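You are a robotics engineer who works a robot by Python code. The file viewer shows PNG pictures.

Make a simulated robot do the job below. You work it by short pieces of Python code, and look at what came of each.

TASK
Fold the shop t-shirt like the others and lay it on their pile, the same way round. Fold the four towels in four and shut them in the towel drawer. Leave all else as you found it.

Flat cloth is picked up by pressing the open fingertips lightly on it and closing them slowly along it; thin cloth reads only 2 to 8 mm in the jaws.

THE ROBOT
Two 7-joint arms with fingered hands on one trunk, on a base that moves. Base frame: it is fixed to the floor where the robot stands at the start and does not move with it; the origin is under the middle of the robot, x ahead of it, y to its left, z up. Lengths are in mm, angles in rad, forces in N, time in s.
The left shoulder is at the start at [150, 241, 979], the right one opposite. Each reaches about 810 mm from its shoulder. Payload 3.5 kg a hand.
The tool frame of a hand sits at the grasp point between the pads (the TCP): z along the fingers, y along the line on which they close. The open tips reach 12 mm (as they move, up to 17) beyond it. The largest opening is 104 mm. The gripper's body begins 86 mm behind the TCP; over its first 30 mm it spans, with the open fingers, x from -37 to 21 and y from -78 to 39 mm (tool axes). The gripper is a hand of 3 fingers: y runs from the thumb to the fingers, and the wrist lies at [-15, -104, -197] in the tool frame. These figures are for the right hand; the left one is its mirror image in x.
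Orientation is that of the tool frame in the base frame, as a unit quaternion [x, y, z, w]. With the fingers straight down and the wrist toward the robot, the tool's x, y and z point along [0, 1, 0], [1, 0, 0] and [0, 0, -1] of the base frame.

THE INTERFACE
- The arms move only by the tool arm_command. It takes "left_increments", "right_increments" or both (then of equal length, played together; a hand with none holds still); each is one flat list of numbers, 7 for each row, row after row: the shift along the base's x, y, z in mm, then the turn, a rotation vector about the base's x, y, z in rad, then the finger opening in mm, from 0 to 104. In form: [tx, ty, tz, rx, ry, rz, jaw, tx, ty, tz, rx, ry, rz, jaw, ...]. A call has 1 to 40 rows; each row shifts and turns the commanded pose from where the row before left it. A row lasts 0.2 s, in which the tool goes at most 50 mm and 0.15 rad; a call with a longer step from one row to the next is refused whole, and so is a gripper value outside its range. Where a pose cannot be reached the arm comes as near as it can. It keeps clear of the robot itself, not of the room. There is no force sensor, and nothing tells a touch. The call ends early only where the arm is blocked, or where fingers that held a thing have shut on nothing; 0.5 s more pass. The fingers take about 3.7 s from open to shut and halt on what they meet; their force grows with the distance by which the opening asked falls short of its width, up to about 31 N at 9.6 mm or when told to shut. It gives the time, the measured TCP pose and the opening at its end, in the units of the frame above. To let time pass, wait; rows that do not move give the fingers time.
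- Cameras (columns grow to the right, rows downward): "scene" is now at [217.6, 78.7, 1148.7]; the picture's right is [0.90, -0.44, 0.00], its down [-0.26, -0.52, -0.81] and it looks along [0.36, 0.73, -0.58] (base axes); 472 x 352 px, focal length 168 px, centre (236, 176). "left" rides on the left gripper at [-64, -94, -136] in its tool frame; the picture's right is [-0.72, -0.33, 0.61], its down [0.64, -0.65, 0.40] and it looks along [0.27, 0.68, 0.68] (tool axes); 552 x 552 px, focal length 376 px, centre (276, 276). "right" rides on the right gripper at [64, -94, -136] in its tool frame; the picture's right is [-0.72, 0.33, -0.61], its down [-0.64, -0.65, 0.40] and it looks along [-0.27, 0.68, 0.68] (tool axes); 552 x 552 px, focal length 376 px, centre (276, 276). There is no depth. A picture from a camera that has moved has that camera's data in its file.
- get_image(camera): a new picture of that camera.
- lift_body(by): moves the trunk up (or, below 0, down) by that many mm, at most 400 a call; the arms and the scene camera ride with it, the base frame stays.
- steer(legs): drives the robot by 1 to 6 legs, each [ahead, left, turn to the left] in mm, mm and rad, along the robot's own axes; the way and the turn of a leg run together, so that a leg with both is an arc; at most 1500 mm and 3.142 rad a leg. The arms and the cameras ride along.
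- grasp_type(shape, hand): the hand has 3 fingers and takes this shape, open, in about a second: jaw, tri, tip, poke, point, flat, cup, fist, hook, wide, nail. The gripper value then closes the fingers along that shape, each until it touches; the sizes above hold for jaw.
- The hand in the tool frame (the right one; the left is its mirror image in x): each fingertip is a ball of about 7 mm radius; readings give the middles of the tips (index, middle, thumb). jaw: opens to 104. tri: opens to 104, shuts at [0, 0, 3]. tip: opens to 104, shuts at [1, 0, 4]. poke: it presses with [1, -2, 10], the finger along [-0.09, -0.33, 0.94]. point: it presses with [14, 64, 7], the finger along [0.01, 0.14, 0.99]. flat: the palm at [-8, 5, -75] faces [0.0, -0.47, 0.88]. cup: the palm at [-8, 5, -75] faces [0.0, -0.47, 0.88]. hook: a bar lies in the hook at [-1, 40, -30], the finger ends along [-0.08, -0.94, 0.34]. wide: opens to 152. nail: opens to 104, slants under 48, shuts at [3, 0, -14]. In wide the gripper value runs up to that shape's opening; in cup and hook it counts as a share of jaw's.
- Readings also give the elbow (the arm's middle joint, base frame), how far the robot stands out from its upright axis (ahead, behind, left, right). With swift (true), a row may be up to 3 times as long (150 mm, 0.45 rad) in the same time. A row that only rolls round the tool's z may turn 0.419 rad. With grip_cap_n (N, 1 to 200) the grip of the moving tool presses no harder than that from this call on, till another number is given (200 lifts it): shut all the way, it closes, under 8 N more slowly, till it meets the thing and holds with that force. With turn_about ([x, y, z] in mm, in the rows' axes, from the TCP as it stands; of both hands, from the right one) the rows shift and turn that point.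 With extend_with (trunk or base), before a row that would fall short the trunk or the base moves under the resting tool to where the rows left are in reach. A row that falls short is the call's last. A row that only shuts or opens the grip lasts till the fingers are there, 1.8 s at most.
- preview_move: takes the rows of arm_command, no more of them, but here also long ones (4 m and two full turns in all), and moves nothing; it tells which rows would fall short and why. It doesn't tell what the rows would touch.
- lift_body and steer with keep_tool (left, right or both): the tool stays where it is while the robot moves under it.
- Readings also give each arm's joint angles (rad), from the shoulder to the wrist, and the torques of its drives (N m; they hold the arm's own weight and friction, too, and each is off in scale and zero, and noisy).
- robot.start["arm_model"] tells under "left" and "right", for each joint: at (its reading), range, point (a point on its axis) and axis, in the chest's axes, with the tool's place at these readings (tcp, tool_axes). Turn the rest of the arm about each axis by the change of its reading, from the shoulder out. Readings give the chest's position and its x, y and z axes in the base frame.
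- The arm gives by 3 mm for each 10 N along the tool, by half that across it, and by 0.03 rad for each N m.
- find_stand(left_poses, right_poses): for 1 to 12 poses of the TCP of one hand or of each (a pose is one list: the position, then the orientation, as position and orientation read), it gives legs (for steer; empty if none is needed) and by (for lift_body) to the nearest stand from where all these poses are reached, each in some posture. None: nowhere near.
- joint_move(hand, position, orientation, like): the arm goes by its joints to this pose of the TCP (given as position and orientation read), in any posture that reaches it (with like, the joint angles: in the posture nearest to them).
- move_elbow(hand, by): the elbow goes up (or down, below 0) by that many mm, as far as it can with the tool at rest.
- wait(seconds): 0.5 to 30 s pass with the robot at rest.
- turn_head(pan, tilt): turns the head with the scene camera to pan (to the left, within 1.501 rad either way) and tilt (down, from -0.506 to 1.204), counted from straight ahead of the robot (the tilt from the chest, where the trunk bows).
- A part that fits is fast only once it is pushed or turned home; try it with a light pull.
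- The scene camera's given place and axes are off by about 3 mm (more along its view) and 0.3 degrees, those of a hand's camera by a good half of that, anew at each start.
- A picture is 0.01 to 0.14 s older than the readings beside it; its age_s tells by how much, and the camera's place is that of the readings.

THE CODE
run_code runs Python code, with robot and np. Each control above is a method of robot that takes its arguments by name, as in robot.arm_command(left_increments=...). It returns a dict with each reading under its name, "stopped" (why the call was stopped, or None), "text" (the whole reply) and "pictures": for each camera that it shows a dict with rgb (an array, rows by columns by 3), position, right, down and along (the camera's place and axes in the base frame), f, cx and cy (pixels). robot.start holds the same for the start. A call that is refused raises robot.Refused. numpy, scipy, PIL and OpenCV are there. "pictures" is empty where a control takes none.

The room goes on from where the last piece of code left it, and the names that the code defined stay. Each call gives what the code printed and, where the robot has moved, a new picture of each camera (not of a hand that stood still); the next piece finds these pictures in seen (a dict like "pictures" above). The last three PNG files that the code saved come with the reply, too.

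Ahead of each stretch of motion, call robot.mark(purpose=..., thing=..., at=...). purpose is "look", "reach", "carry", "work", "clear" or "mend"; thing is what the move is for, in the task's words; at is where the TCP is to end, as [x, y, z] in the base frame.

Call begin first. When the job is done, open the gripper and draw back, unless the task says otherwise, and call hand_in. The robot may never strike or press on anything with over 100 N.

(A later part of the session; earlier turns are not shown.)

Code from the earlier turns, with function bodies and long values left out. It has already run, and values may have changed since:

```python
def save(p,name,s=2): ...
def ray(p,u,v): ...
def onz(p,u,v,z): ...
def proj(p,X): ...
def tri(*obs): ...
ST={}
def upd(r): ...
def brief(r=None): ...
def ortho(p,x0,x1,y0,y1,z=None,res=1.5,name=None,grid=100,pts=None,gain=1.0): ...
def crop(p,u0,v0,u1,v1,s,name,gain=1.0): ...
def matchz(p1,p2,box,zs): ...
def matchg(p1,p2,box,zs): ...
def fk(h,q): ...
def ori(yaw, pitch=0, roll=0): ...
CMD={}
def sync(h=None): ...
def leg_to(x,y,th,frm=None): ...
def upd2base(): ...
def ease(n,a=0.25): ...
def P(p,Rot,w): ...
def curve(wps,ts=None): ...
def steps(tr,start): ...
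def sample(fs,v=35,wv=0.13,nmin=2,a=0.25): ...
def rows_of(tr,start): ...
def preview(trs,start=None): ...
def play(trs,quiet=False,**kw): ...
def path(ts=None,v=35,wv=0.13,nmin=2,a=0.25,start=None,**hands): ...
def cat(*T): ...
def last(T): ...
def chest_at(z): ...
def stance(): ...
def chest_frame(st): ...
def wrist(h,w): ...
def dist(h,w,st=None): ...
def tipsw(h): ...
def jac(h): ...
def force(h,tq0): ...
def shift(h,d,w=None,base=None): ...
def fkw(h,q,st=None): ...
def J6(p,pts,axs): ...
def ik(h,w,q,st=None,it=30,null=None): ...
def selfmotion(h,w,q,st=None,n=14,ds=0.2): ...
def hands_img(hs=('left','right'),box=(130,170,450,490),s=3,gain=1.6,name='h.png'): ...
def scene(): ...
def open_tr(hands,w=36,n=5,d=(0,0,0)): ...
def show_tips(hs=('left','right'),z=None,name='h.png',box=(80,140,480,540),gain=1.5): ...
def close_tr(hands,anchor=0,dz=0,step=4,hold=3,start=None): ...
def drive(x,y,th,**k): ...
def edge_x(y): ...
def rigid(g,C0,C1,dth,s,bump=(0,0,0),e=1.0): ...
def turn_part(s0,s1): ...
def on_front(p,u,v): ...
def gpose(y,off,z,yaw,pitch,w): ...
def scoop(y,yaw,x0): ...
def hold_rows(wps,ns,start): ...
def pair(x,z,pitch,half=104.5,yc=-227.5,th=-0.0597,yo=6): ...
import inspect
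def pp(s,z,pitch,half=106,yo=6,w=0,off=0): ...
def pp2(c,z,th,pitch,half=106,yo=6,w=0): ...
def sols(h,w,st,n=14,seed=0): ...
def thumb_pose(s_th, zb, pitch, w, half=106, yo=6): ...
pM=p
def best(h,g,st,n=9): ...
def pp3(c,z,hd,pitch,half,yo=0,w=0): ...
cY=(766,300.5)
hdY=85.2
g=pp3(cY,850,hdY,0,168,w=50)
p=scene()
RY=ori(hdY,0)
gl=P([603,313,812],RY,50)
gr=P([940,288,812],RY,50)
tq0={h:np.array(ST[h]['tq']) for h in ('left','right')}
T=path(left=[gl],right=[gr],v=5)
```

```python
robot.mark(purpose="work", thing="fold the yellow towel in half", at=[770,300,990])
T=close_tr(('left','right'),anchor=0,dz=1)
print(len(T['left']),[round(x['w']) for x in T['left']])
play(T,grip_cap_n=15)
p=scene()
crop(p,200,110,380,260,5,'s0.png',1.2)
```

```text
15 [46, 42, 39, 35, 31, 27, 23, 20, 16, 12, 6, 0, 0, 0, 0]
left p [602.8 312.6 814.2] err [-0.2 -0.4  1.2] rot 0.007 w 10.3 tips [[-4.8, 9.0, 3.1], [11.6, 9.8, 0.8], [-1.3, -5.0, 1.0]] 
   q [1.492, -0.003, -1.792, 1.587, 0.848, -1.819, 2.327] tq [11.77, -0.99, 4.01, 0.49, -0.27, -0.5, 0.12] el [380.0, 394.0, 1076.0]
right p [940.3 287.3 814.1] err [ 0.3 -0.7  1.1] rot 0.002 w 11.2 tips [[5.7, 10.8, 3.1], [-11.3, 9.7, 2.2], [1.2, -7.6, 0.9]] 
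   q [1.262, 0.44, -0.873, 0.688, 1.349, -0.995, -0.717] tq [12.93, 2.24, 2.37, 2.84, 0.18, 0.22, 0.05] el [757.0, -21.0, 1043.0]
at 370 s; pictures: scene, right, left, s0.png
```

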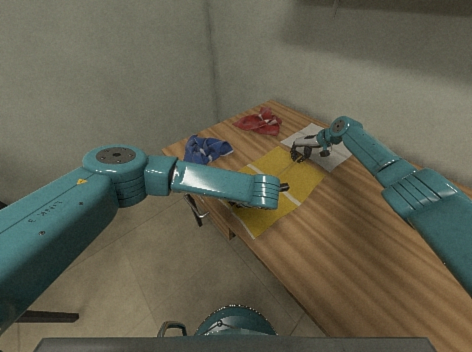

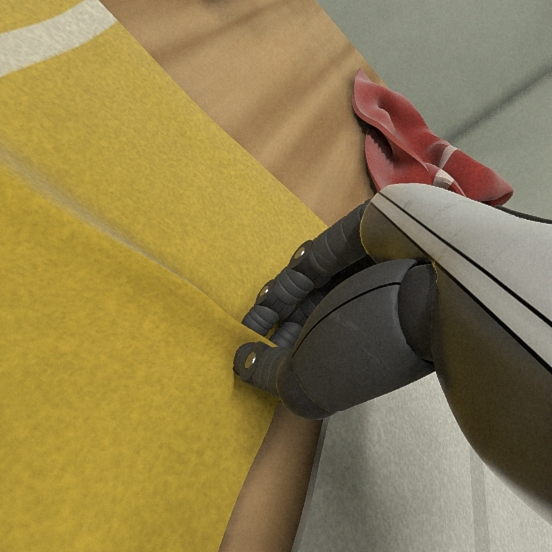

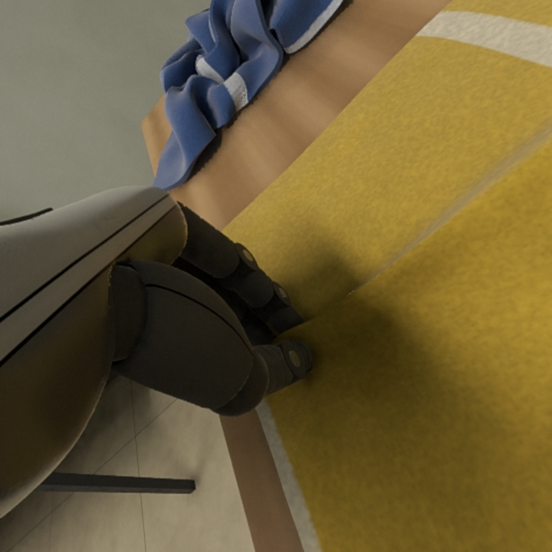

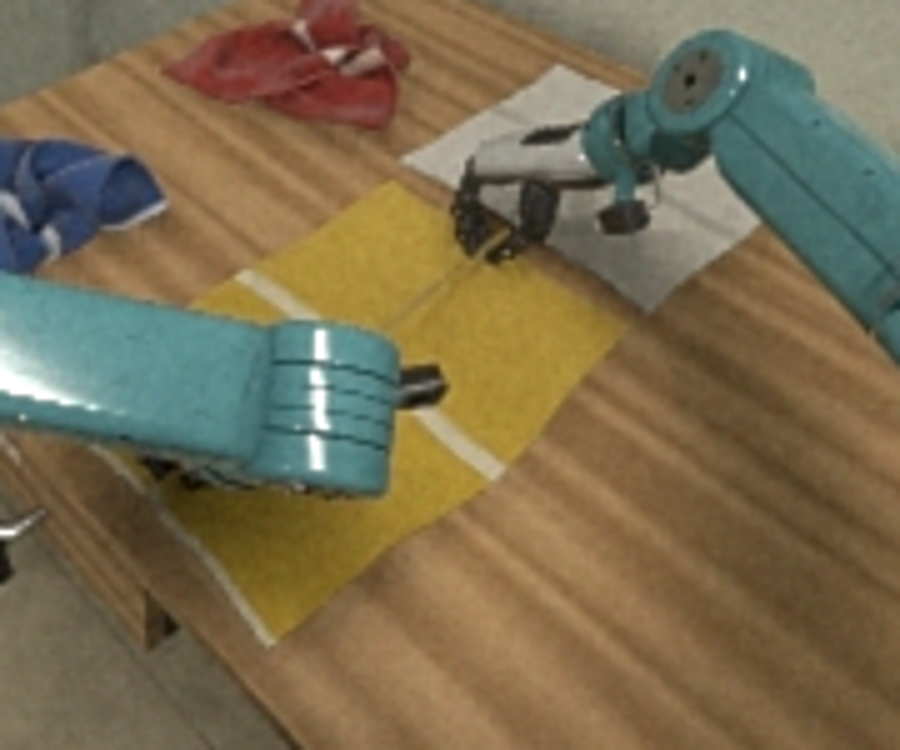

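```python
gl=P([600,313,985],RY,0); gr=P([942,288,985],RY,0)
T=path(left=[gl],right=[gr],v=22)
assert preview(T)
play(T)
p=scene()
crop(p,180,70,400,260,4,'s0.png',1.2)
```

```text
preview(10 rows,k=1): every row is in reach
left p [599.7 313.1 985.6] err [-0.3  0.1  0.6] rot 0.005 w 10.2 tips [[-4.8, 9.0, 3.1], [11.6, 9.8, 0.8], [-1.3, -5.0, 1.0]] 
   q [2.016, 0.014, -1.759, 1.723, 1.365, -1.815, 2.337] tq [12.02, 1.11, 4.84, -1.98, -0.25, -0.79, 0.01] el [377.0, 398.0, 1235.0]
right p [942.2 287.9 985.8] err [ 0.2 -0.1  0.8] rot 0.004 w 8.4 tips [[5.7, 10.8, 3.1], [-9.3, 8.6, 2.5], [1.2, -7.6, 0.9]] 
   q [1.511, 0.522, -0.866, 0.878, 1.326, -1.299, -0.494] tq [14.52, 2.83, 3.62, 2.91, 0.02, 0.62, -0.03] el [781.0, -30.0, 1115.0]
at 373 s; pictures: scene, right, left, s0.png
```

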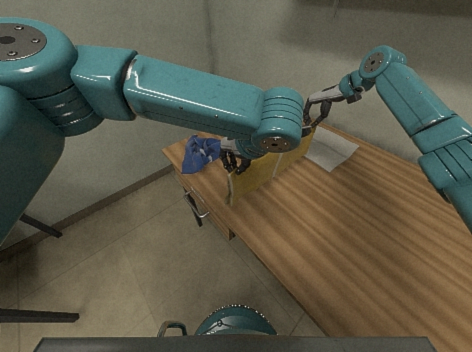

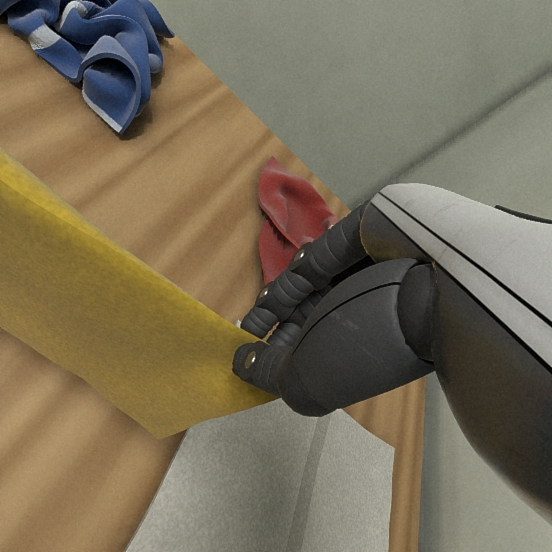

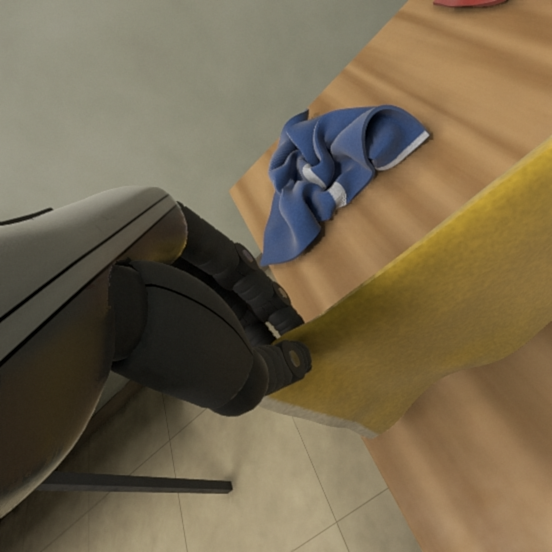

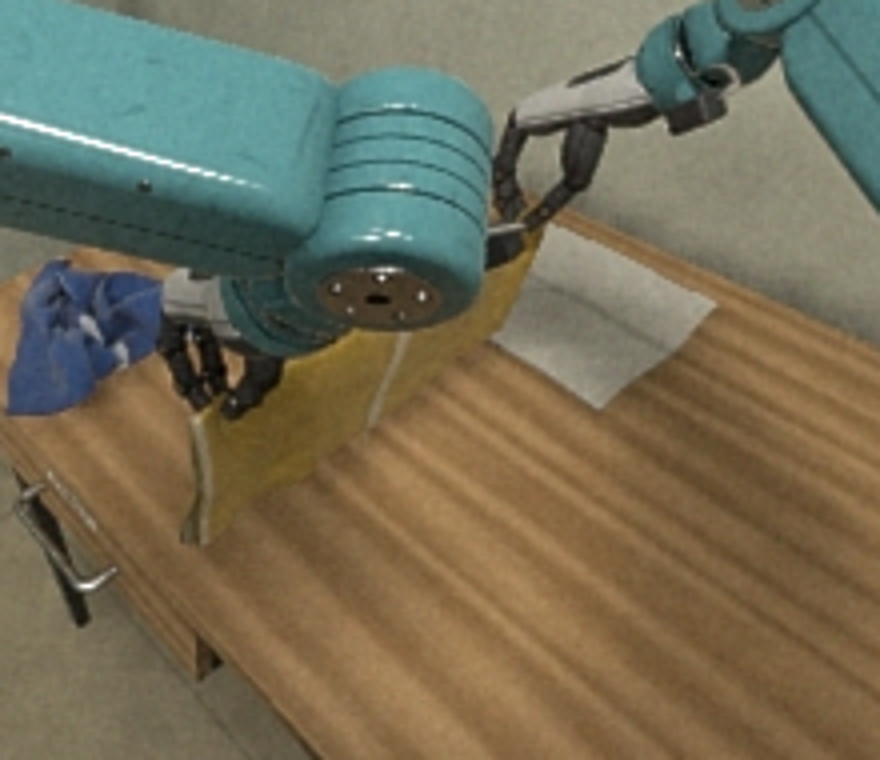

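```python
robot.mark(purpose="carry", thing="half-folded yellow towel to a free spot", at=[745,-100,822])
drive(215,-20,-0.06)
def pair_state():
    c=(CMD['left']['p']+CMD['right']['p'])/2; d=CMD['left']['p']-CMD['right']['p']
    return c,np.degrees(np.arctan2(-d[0],d[1])),np.linalg.norm(d[:2])/2
c0,hd0,hf=pair_state(); print(c0,hd0,hf)
HD=-3.4; uT=np.array([np.cos(np.radians(HD)),np.sin(np.radians(HD))]); nT=np.array([-uT[1],uT[0]])
E=np.array([880,-105.])   # where the free edges should land
W=[pp3((c0[:2]+E+uT*30)/2,980,(hd0+HD)/2,2,171),pp3(E+uT*30,955,HD,6,171)]
T=path(left=[x['left'] for x in W],right=[x['right'] for x in W],v=25,wv=0.1)
assert preview(T)
play(T)
p=scene(); pO=p
crop(p,170,70,370,220,5,'s0.png',1.2)
```

```text
left [680.3 -52.1 985.5] [ 0.454  0.891 -0.001  0.   ] w 10.2 q [2.014, 0.017, -1.756, 1.724, 1.363, -1.813, 2.34] el [600.0, 174.0, 1235.0]
right [ 885.5 -327.4  985.6] [0.452 0.892 0.    0.   ] w 8.3 q [1.511, 0.524, -0.866, 0.88, 1.326, -1.299, -0.492] el [539.0, -413.0, 1115.0]
base [213.1, -18.8, -0.065] chest [ 274.4  -23.3 1160.9] t 376.1
stance [ 214.78   -19.452   -0.064 1160.9  ]
[ 782.9  -189.75  985.55] 36.699692836915446 171.68075751230828
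preview(14 rows,k=1): every row is in reach
left p [920.2  63.5 954.5] err [ 0.1 -0.4 -0.5] rot 0.008 w 10.2 tips [[-4.3, 11.4, 3.3], [11.1, 9.4, 2.4], [-1.4, -4.8, 1.1]] 
   q [1.878, 0.374, -1.876, 1.241, 1.108, -0.942, 1.115] tq [15.42, 0.15, 4.98, -2.18, -0.66, 0.11, 0.09] el [604.0, 281.0, 1189.0]
right p [ 899.9 -277.3  954.9] err [ 0.1  0.2 -0.1] rot 0.003 w 8.3 tips [[5.1, 8.5, 3.4], [-9.6, 10.7, 3.8], [-1.8, -7.3, 0.2]] 
   q [1.374, 0.513, -0.981, 1.3, 0.71, -1.236, 0.637] tq [14.15, 1.94, 4.47, 2.29, -0.59, 0.32, -0.03] el [532.0, -409.0, 1074.0]
at 380 s; pictures: scene, right, left, s0.png
```

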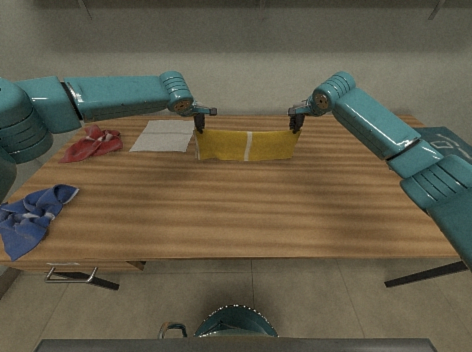

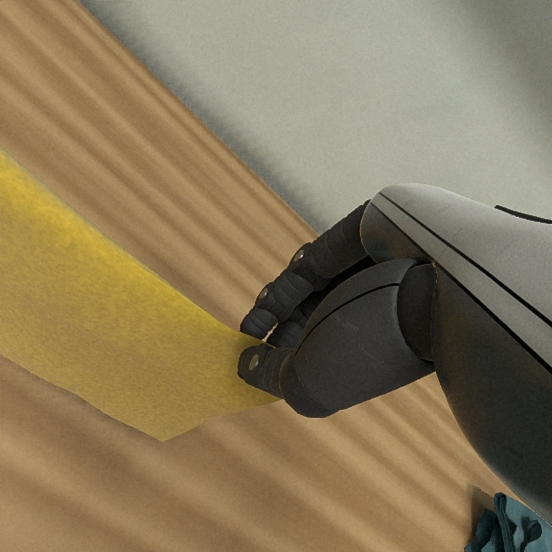

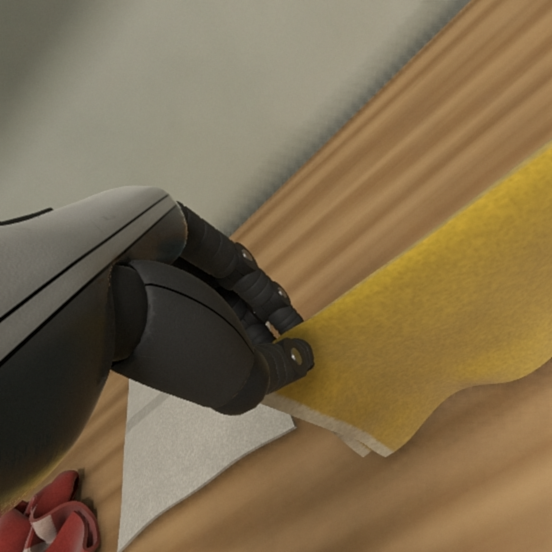

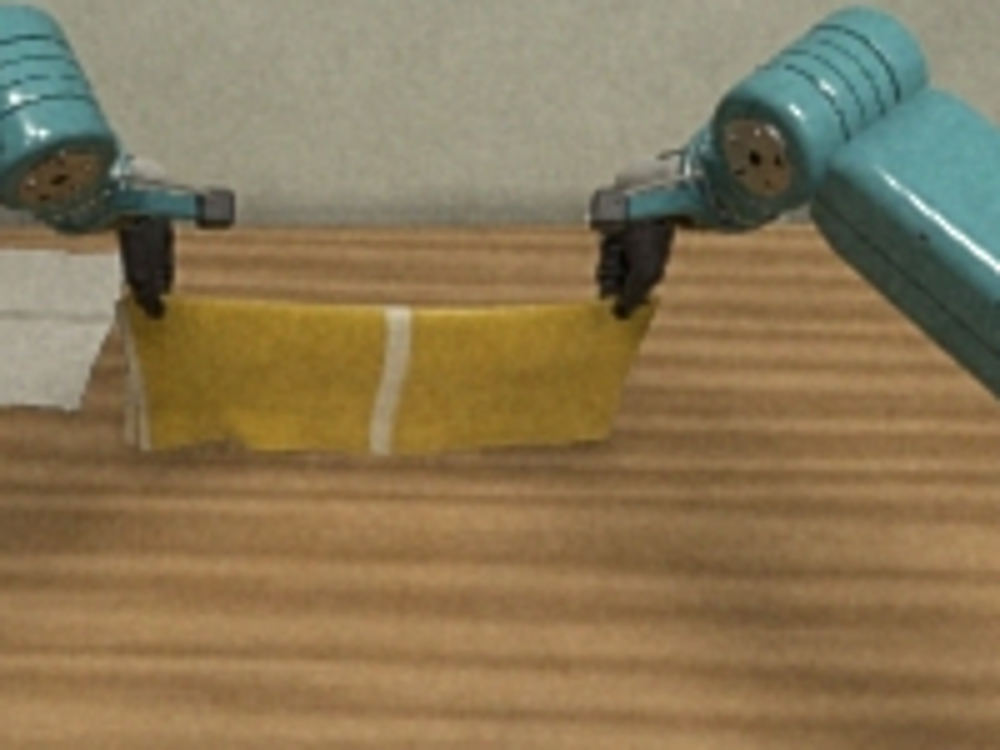

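```python
L=seen['left']; Rr=seen['right']
print(tri((pO,170+146/5,70+450/5),(L,386,457)))
print(tri((pO,170+130/5,70+443/5),(L,363,457)))
print(tri((pO,170+607/5,70+440/5),(Rr,163,441)))
```

```text
(array([912.7,  93.1, 817.8]), [array([-0.4, -0.1]), array([ 2.2, -0.8])])
(array([921. , 107.2, 819.4]), [array([-0.4, -0.2]), array([ 2.5, -0.7])])
(array([ 895.4, -299.9,  820.8]), [array([-0.3, -0. ]), array([1.2, 1.1])])
at 380 s; pictures: none, as the robot has not moved
```

```python
def lay_keys(Lh):
    # (s, z, pitch) relative to the touchdown point, for a hang length Lh
    z0=802
    return [(10,z0+Lh+3,8),(-15,z0+Lh-7,12),(-0.40*Lh,z0+0.75*Lh,18),(-0.70*Lh,z0+0.49*Lh,24),(-0.93*Lh,z0+0.26*Lh,28),(-Lh-10,824,30)]
W=[pp3(E+uT*s,z,HD,pi,171) for s,z,pi in lay_keys(135)]
T=path(left=[x['left'] for x in W],right=[x['right'] for x in W],v=18,wv=0.1)
s1=-145
W=[pp3(E+uT*(s1-4),824,HD,30,171,w=26)]
T2=path(left=[x['left'] for x in W],right=[x['right'] for x in W],nmin=4,start=last(T))
W=[pp3(E+uT*(s1-30),826,HD,30,171,w=30),pp3(E+uT*(s1-60),850,HD,24,171,w=40),pp3(E+uT*(s1-65),930,HD,10,171,w=46)]
T3=path(left=[x['left'] for x in W],right=[x['right'] for x in W],v=22,start=last(T2))
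TT=cat(T,T2,T3); print(len(TT['left']))
assert preview(TT)
play(cat(T,T2),quiet=True)
robot.mark(purpose="clear", thing="half-folded yellow towel", at=[670,-92,930])
play(T3)
p=scene(); pP=p
ortho(p,600,1000,-400,200,z=808,res=0.6,name='o.png',grid=50,gain=1.2)
```

```text
42
preview(42 rows,k=2): every row is in reach
left p [680.2  77.6 930. ] err [-0.3 -0.6  0. ] rot 0.004 w 44.0 tips [[-6.0, 29.2, 4.7], [10.8, 29.5, 4.7], [0.2, -29.6, 3.4]] 
   q [1.787, 0.71, -1.834, 2.395, 0.616, -1.534, 1.792] tq [10.61, -0.33, 5.03, 0.13, -0.67, -0.31, 0.17] el [568.0, 375.0, 1162.0]
right p [ 660.1 -263.7  930.2] err [-0.1 -0.5  0.2] rot 0.003 w 45.3 tips [[6.1, 30.2, 3.3], [-10.9, 30.0, 4.3], [-1.1, -30.4, 2.4]] 
   q [0.915, 0.99, -0.881, 2.461, 0.497, -1.557, 1.152] tq [6.77, 4.67, 4.21, 2.54, -0.76, 0.29, 0.12] el [402.0, -513.0, 1034.0]
at 390 s; pictures: scene, right, left, o.png
```

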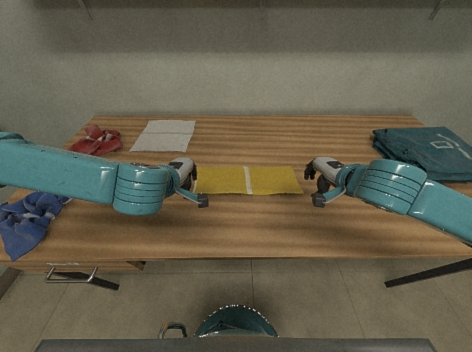

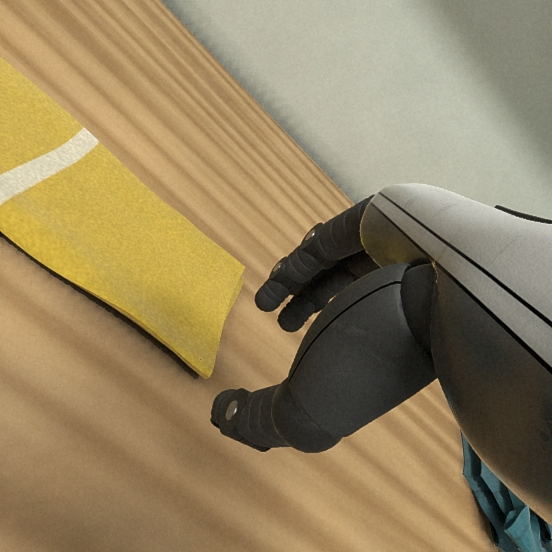

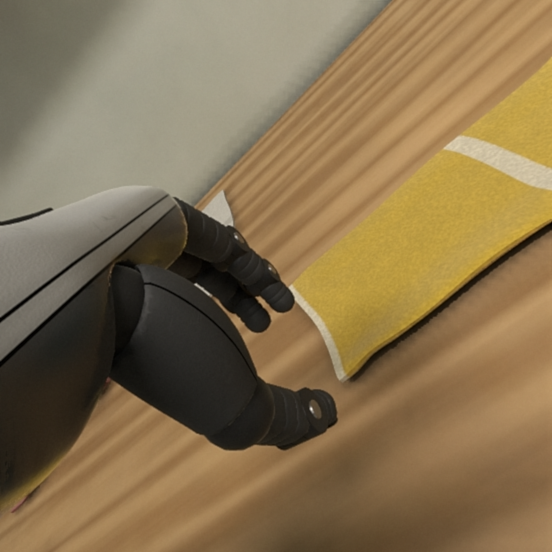

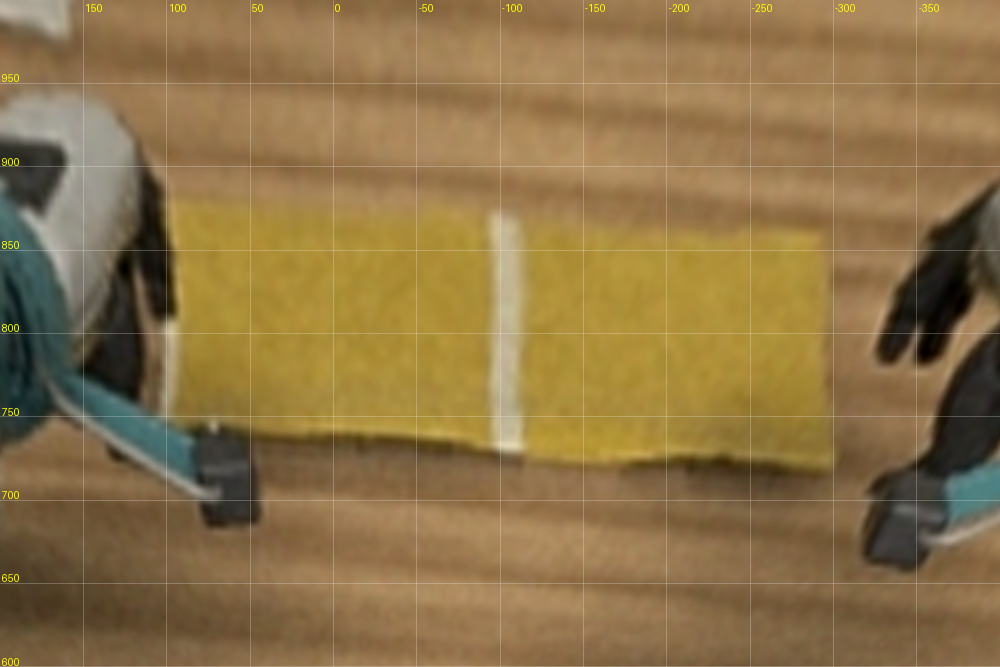

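```python
crop(pM,120,240,240,300,8,'s0.png',1.5)
crop(pP,10,245,160,300,7,'s1.png',1.5)
```

```text
at 390 s; pictures: s0.png, s1.png
```

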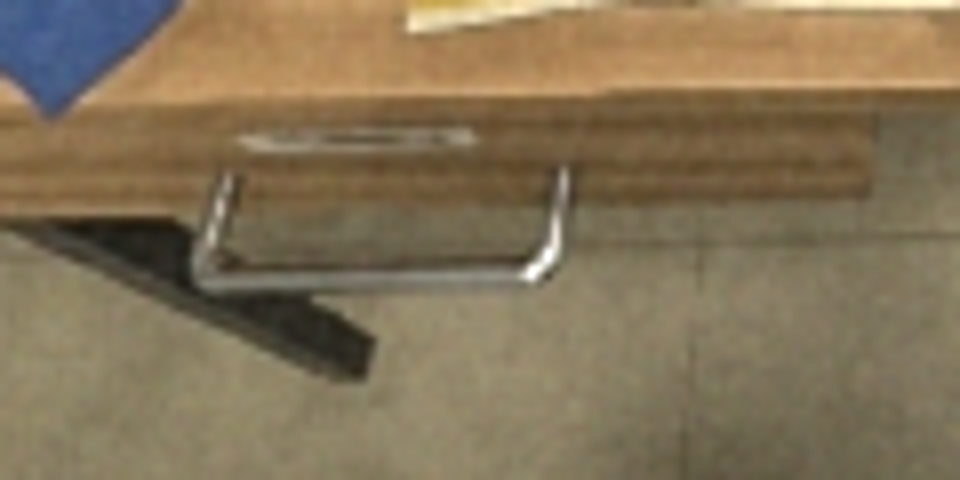

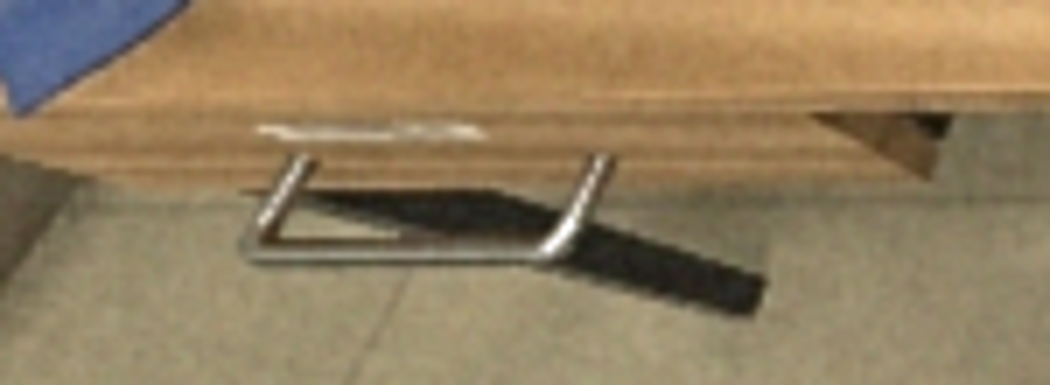

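```python
def A(u,v): return (pM,120+u/8,240+v/8)
def B(u,v): return (pP,10+u/7,245+v/7)
for n,a,b in [('bar left',(207,275),(255,248)),('bar right',(540,268),(552,248)),('root left',(230,178),(305,160)),('root right',(566,172),(602,160)),('front BR',(870,195),(932,180)),('label L',(240,140),(258,130)),('label R',(476,137),(486,134))]:
    print(n,tri(A(*a),B(*b)))
print('front TR', onz(pP,10+815/7,245+115/7,774))
```

```text
bar left (array([521.4, 558.7, 695.4]), [array([-0.,  0.]), array([-0.,  0.])])
bar right (array([513.3, 425.8, 695. ]), [array([-0. ,  0.2]), array([ 0. , -0.2])])
root left (array([557. , 558.6, 696.1]), [array([-0.,  0.]), array([-0., -0.])])
root right (array([547.8, 418.3, 698. ]), [array([-0. ,  0.2]), array([ 0. , -0.2])])
front BR (array([545.5, 293.4, 631.6]), [array([0. , 0.2]), array([ 0. , -0.2])])
label L (array([554.4, 532.8, 752.1]), [array([-0.,  0.]), array([-0., -0.])])
label R (array([552. , 446.3, 737. ]), [array([-0. ,  0.4]), array([ 0.1, -0.4])])
front TR [538.213 281.636 774.   ]
at 390 s; pictures: none, as the robot has not moved
```

```python
robot.mark(purpose="reach", thing="white towel's near edge", at=[1022,285,814])
drive(303,205,0.06)
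gl=P([1032,382,845],ori(HD-4,5),18); gr=P([1017,188,845],ori(HD+4,5),18)
print(dist('left',{**gl,'p':np.array([1032,382,812.])}),dist('right',{**gr,'p':np.array([1017,188,812.])}))
T=path(left=[gl],right=[gr],v=38)
assert preview(T)
play(T)
p=scene()
ortho(p,900,1350,50,500,z=804,res=0.7,name='o.png',grid=50,gain=1.2,pts=[gl['p'],gr['p']])
show_tips(('left','right'),z=804,gain=1.0)
```

```text
left [752.7 358.1 930.1] [0.681 0.727 0.062 0.06 ] w 44.0 q [1.787, 0.709, -1.834, 2.395, 0.614, -1.536, 1.794] el [604.0, 639.0, 1162.0]
right [775.1  17.4 929.8] [0.68  0.728 0.064 0.06 ] w 45.3 q [0.915, 0.988, -0.881, 2.459, 0.494, -1.559, 1.154] el [550.0, -262.0, 1034.0]
base [301.9, 202.7, 0.061] chest [ 362.8  207.8 1160.4] t 392.6
stance [ 303.015  204.218    0.06  1160.4  ]
569.6050024223739 561.7720752582462
preview(11 rows,k=1): every row is in reach
left p [1031.8  382.2  844.9] err [-0.2  0.2 -0.1] rot 0.003 w 18.8 tips [[-6.7, 15.3, 3.9], [10.3, 16.1, 4.2], [-0.5, -15.1, 2.3]] 
   q [1.6, 0.227, -1.817, 0.754, 1.281, -0.616, 0.588] tq [16.63, -0.67, 3.86, -1.49, -0.24, 0.53, 0.18] el [661.0, 508.0, 1108.0]
right p [1016.9  188.3  844.8] err [-0.1  0.3 -0.2] rot 0.004 w 19.4 tips [[5.6, 14.9, 3.8], [-11.1, 16.1, 4.7], [0.3, -15.6, 2.0]] 
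   q [1.297, 0.028, -1.054, 0.834, 0.387, -1.08, 0.852] tq [13.66, -0.71, 2.75, 4.42, -0.47, 0.4, 0.08] el [675.0, 2.0, 1040.0]
at 395 s; pictures: scene, right, left, o.png, h.png
```

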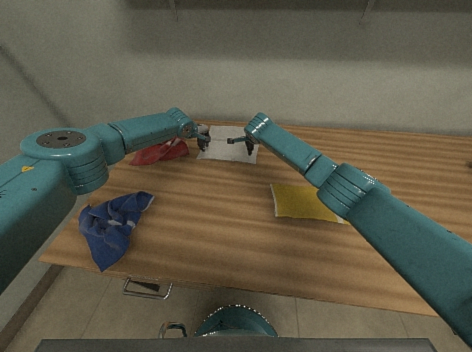

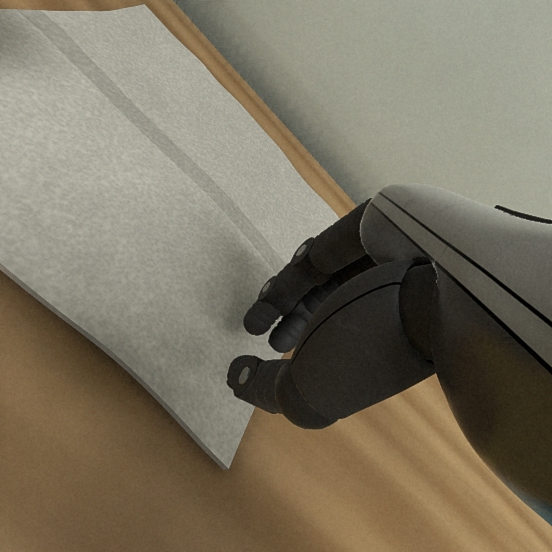

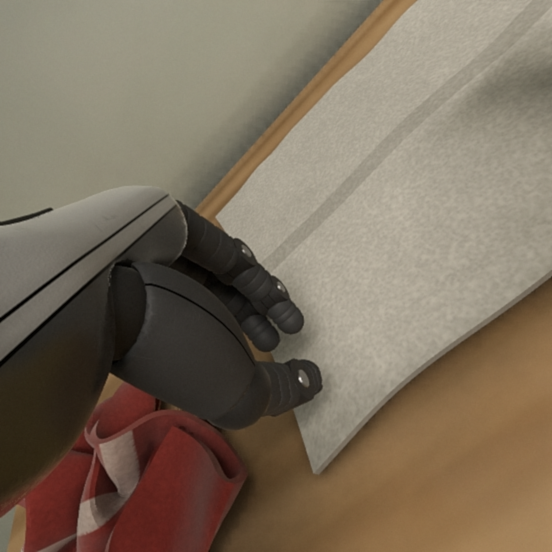

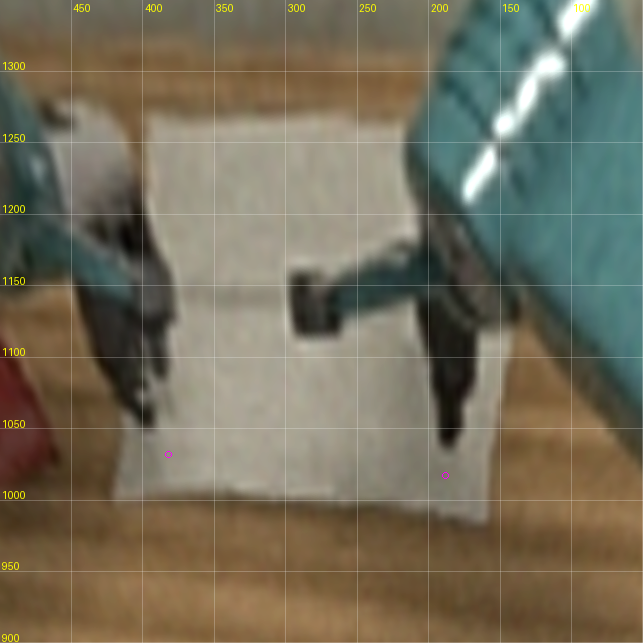

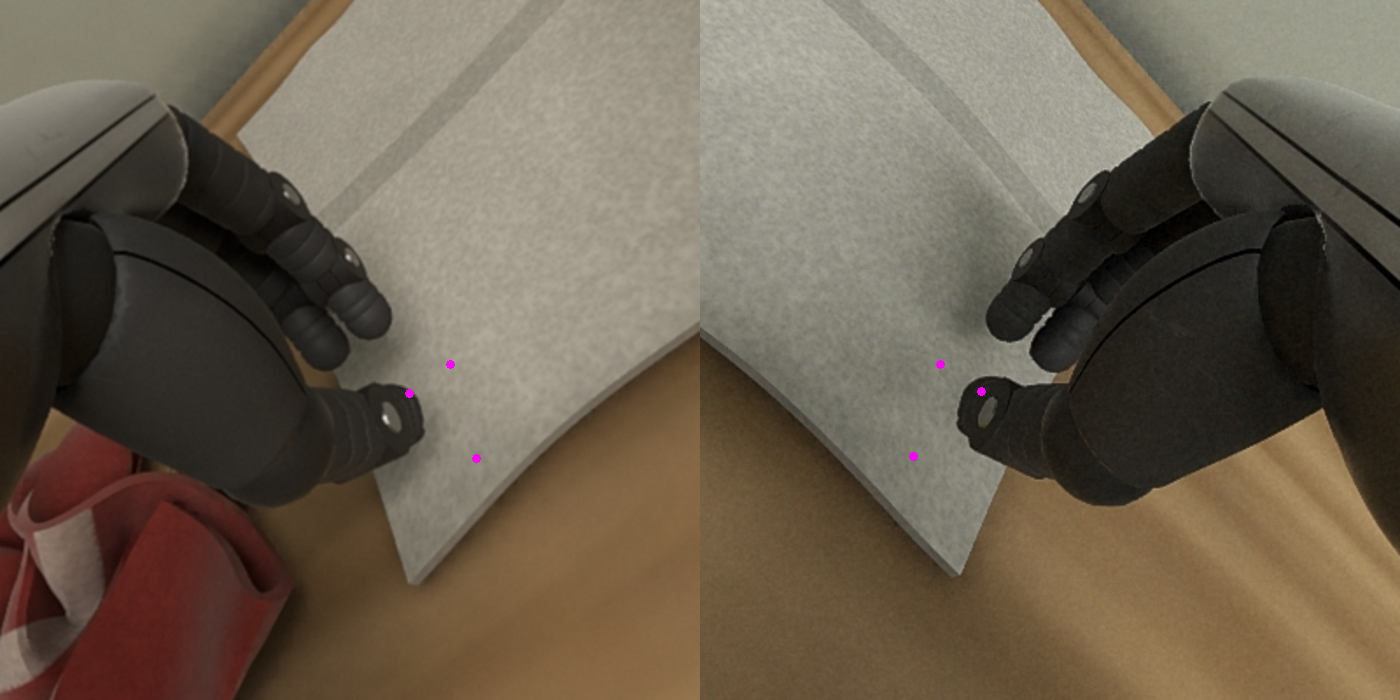

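```python
robot.mark(purpose="work", thing="slide the white towel within reach", at=[792,298,814])
u3=np.r_[uT,0]; n3=np.r_[nT,0]
a_l=np.array([1033,382,813.]); a_r=np.array([1018,188,813.])
Rl=ori(HD-4,4); Rr_=ori(HD+4,4)
T=path(left=[P(a_l+[0,0,8],Rl,18)],right=[P(a_r+[0,0,8],Rr_,18)],v=16)
T=cat(T,path(left=[P(a_l,Rl,18)],right=[P(a_r,Rr_,18)],v=5,start=last(T)))
T=cat(T,path(left=[P(a_l-u3*230,Rl,18)],right=[P(a_r-u3*230,Rr_,18)],v=22,start=last(T)))
assert preview(T)
play(T,quiet=True)
robot.mark(purpose="reach", thing="white towel's midline", at=[905,290,813])
b_l=np.array([1139,407-30,848.])-u3*230; b_r=np.array([1121,141+30,848.])-u3*230
T=path(left=[P(a_l-u3*226+[0,0,22],Rl,24),P(b_l,ori(HD-3,0),50)],right=[P(a_r-u3*226+[0,0,22],Rr_,24),P(b_r,ori(HD+3,0),50)],v=22)
assert preview(T)
play(T)
p=scene(); L=seen['left']
ortho(p,700,1120,100,500,z=804.5,res=0.6,name='o.png',grid=50,gain=1.2,pts=[b_l,b_r])
```

```text
preview(18 rows,k=1): every row is in reach
preview(16 rows,k=1): every row is in reach
left p [909.  390.6 847.6] err [-0.4 -0.  -0.4] rot 0.006 w 49.2 tips [[-6.0, 31.9, 3.9], [10.7, 31.6, 4.1], [0.8, -32.9, 2.6]] 
   q [1.702, 0.588, -1.89, 1.56, 0.92, -0.848, 1.14] tq [14.05, -0.21, 5.44, -0.66, -0.44, 0.28, 0.2] el [625.0, 609.0, 1138.0]
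right p [891.5 184.3 847.4] err [ 0.1 -0.3 -0.6] rot 0.003 w 48.8 tips [[6.4, 31.4, 3.5], [-10.3, 32.4, 4.1], [0.4, -32.7, 3.1]] 
   q [1.096, 0.25, -1.061, 1.562, 0.346, -1.525, 1.063] tq [11.69, -0.34, 4.2, 3.94, -0.49, 0.25, 0.0] el [647.0, -66.0, 990.0]
at 403 s; pictures: scene, right, left, o.png
```

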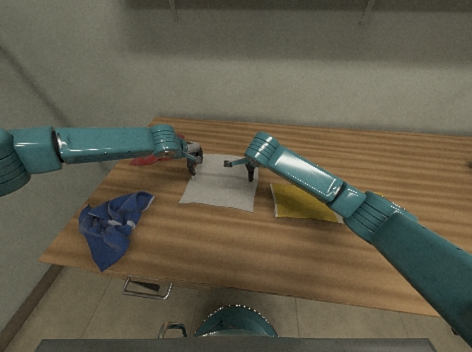

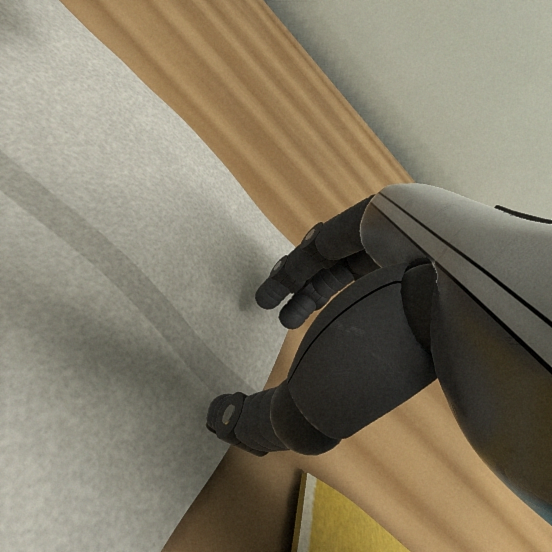

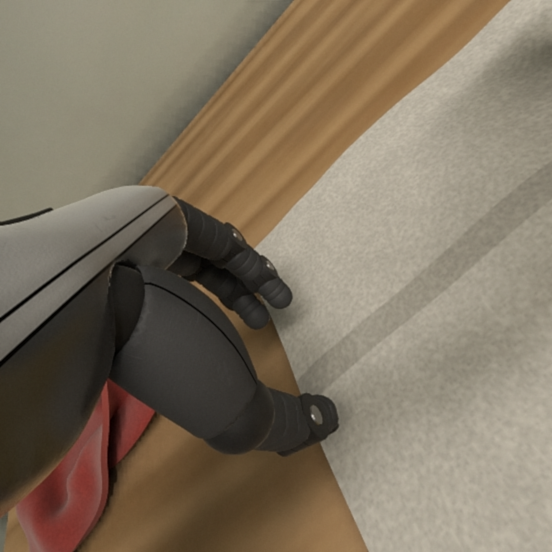

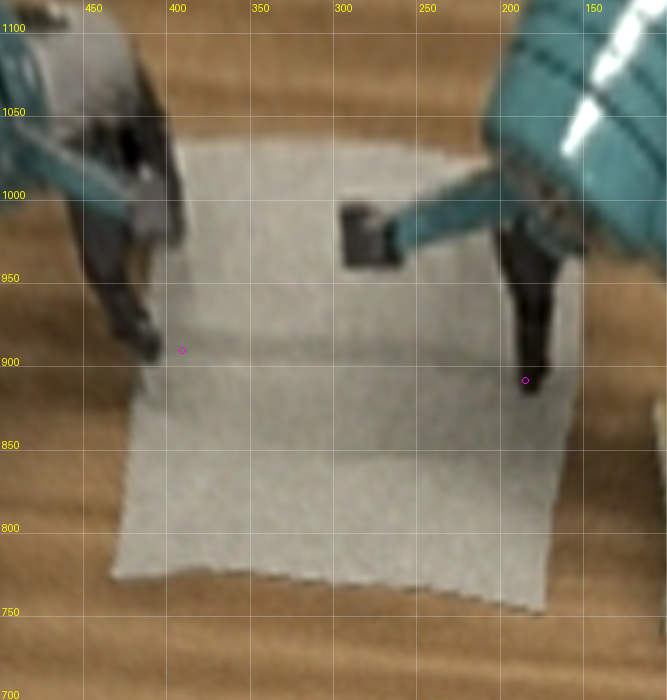

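```python
L=seen['left']; Rr=seen['right']
ortho(L,780,1100,130,470,z=804.5,res=0.5,name='l.png',grid=25,gain=1.2,pts=[b_l,b_r])
ortho(Rr,780,1100,130,470,z=804.5,res=0.5,name='r.png',grid=25,gain=1.2,pts=[b_l,b_r])
```

```text
at 403 s; pictures: l.png, r.png
```

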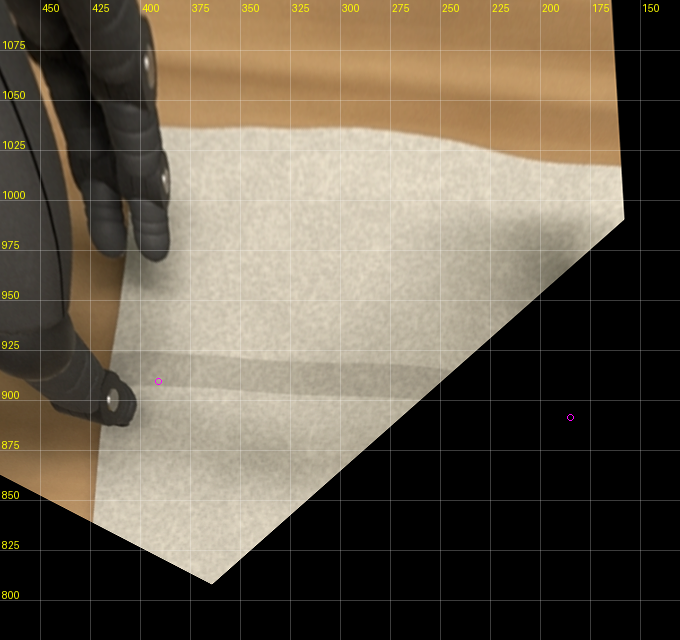

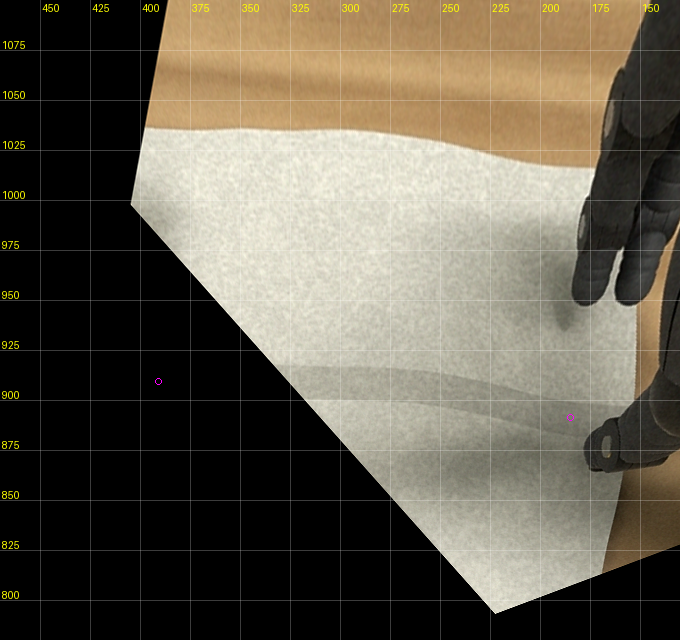

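```python
def pinch(gs,z=812,cap=15,w=50):
    # gs: {hand:(xy,R)}; descend, press lightly, close slowly
    T=path(v=16,**{h:[P([*gs[h][0],z+11],gs[h][1],w)] for h in gs})
    T=cat(T,path(v=5,start=last(T),**{h:[P([*gs[h][0],z],gs[h][1],w)] for h in gs}))
    assert preview(T)
    play(T,quiet=True,grip_cap_n=cap)
    print({h:ST[h]['p'] for h in gs})
    T=close_tr(tuple(gs),anchor=0,dz=1)
    play(T,quiet=True,grip_cap_n=cap)
    print({h:(ST[h]['w'],ST[h]['p'][2]) for h in gs})
hdW=-6.1
gs={'left':((906.5,386),ori(hdW-2,0)),'right':((885,186),ori(hdW+2,0))}
pinch(gs)
robot.mark(purpose="work", thing="fold the white towel in half", at=[850,286,975])
cW=np.array([895.7,286.]); hfW=102
g=pp3(cW+[-15,0],900,hdW,0,hfW,yo=2); g2=pp3(cW+[-60,0],975,HD+4,2,hfW,yo=2)
T=path(left=[g['left'],g2['left']],right=[g['right'],g2['right']],v=22)
if min(ST['left']['w'],ST['right']['w'])>5 and preview(T):
    play(T)
p=scene()
crop(p,150,90,330,220,5,'s0.png',1.2)
```

```text
preview(5 rows,k=1): every row is in reach
{'left': array([906.5, 386.4, 814.5]), 'right': array([884.8, 185.7, 814.5])}
{'left': (13.6, np.float64(815.2)), 'right': (11.1, np.float64(815.1))}
preview(11 rows,k=1): every row is in reach
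left p [834.1 388.3 975. ] err [-0.5  0.3  0. ] rot 0.005 w 10.8 tips [[-6.9, 12.4, 3.3], [10.9, 12.9, 3.2], [-0.9, -6.9, 0.8]] 
   q [1.972, 0.757, -1.81, 2.016, 1.031, -1.194, 1.319] tq [12.45, 0.48, 5.35, -1.39, -0.52, -0.14, 0.05] el [590.0, 649.0, 1205.0]
right p [836.2 183.3 975.3] err [-0.6 -0.7  0.3] rot 0.004 w 5.0 tips [[7.2, 10.3, 4.2], [-11.2, 6.2, 2.0], [2.9, -7.9, 2.1]] 
   q [1.227, 0.258, -0.941, 1.909, 0.476, -1.909, 1.063] tq [12.09, -0.32, 4.48, 2.53, -0.55, -0.02, 0.07] el [667.0, -70.0, 1026.0]
at 411 s; pictures: scene, right, left, s0.png
```

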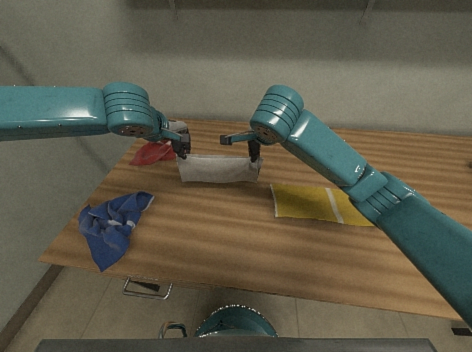

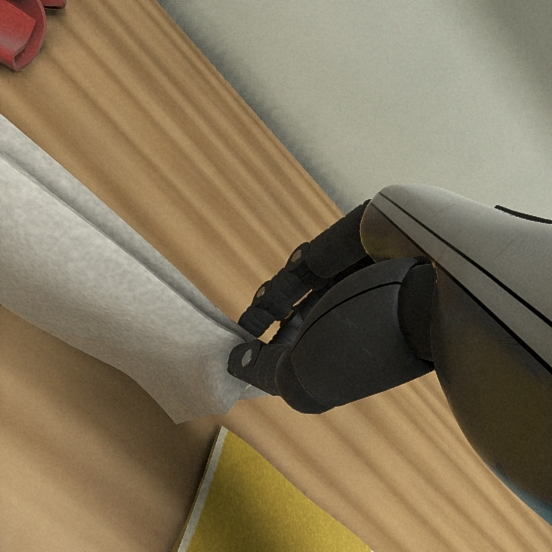

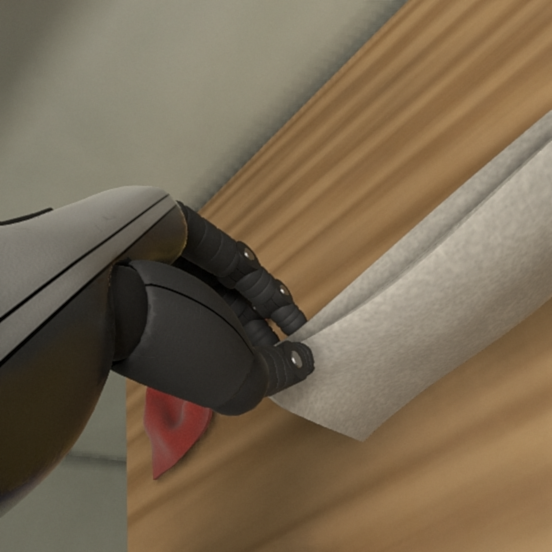

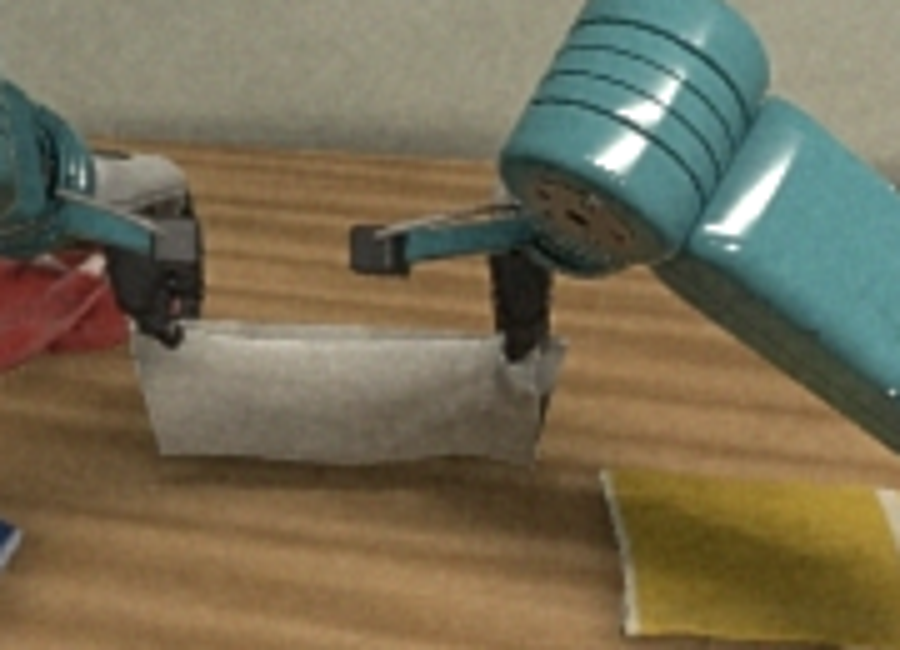

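```python
pQ=p
hands_img(box=(130,250,400,470),s=3,gain=1.3,name='h.png')
L=seen['left']; Rr=seen['right']
crop(Rr,120,280,320,450,5,'r.png',1.4)
print(tri((pQ,150+160/5,90+455/5),(L,362,441)))
print(tri((pQ,150+532/5,90+465/5),(Rr,177,423)))
```

```text
(array([824.8, 420.3, 864.8]), [array([ 0., -0.]), array([-0.2,  0.1])])
(array([830.8, 165.9, 865. ]), [array([ 0., -0.]), array([-0., -0.])])
at 412 s; pictures: h.png, r.png
```

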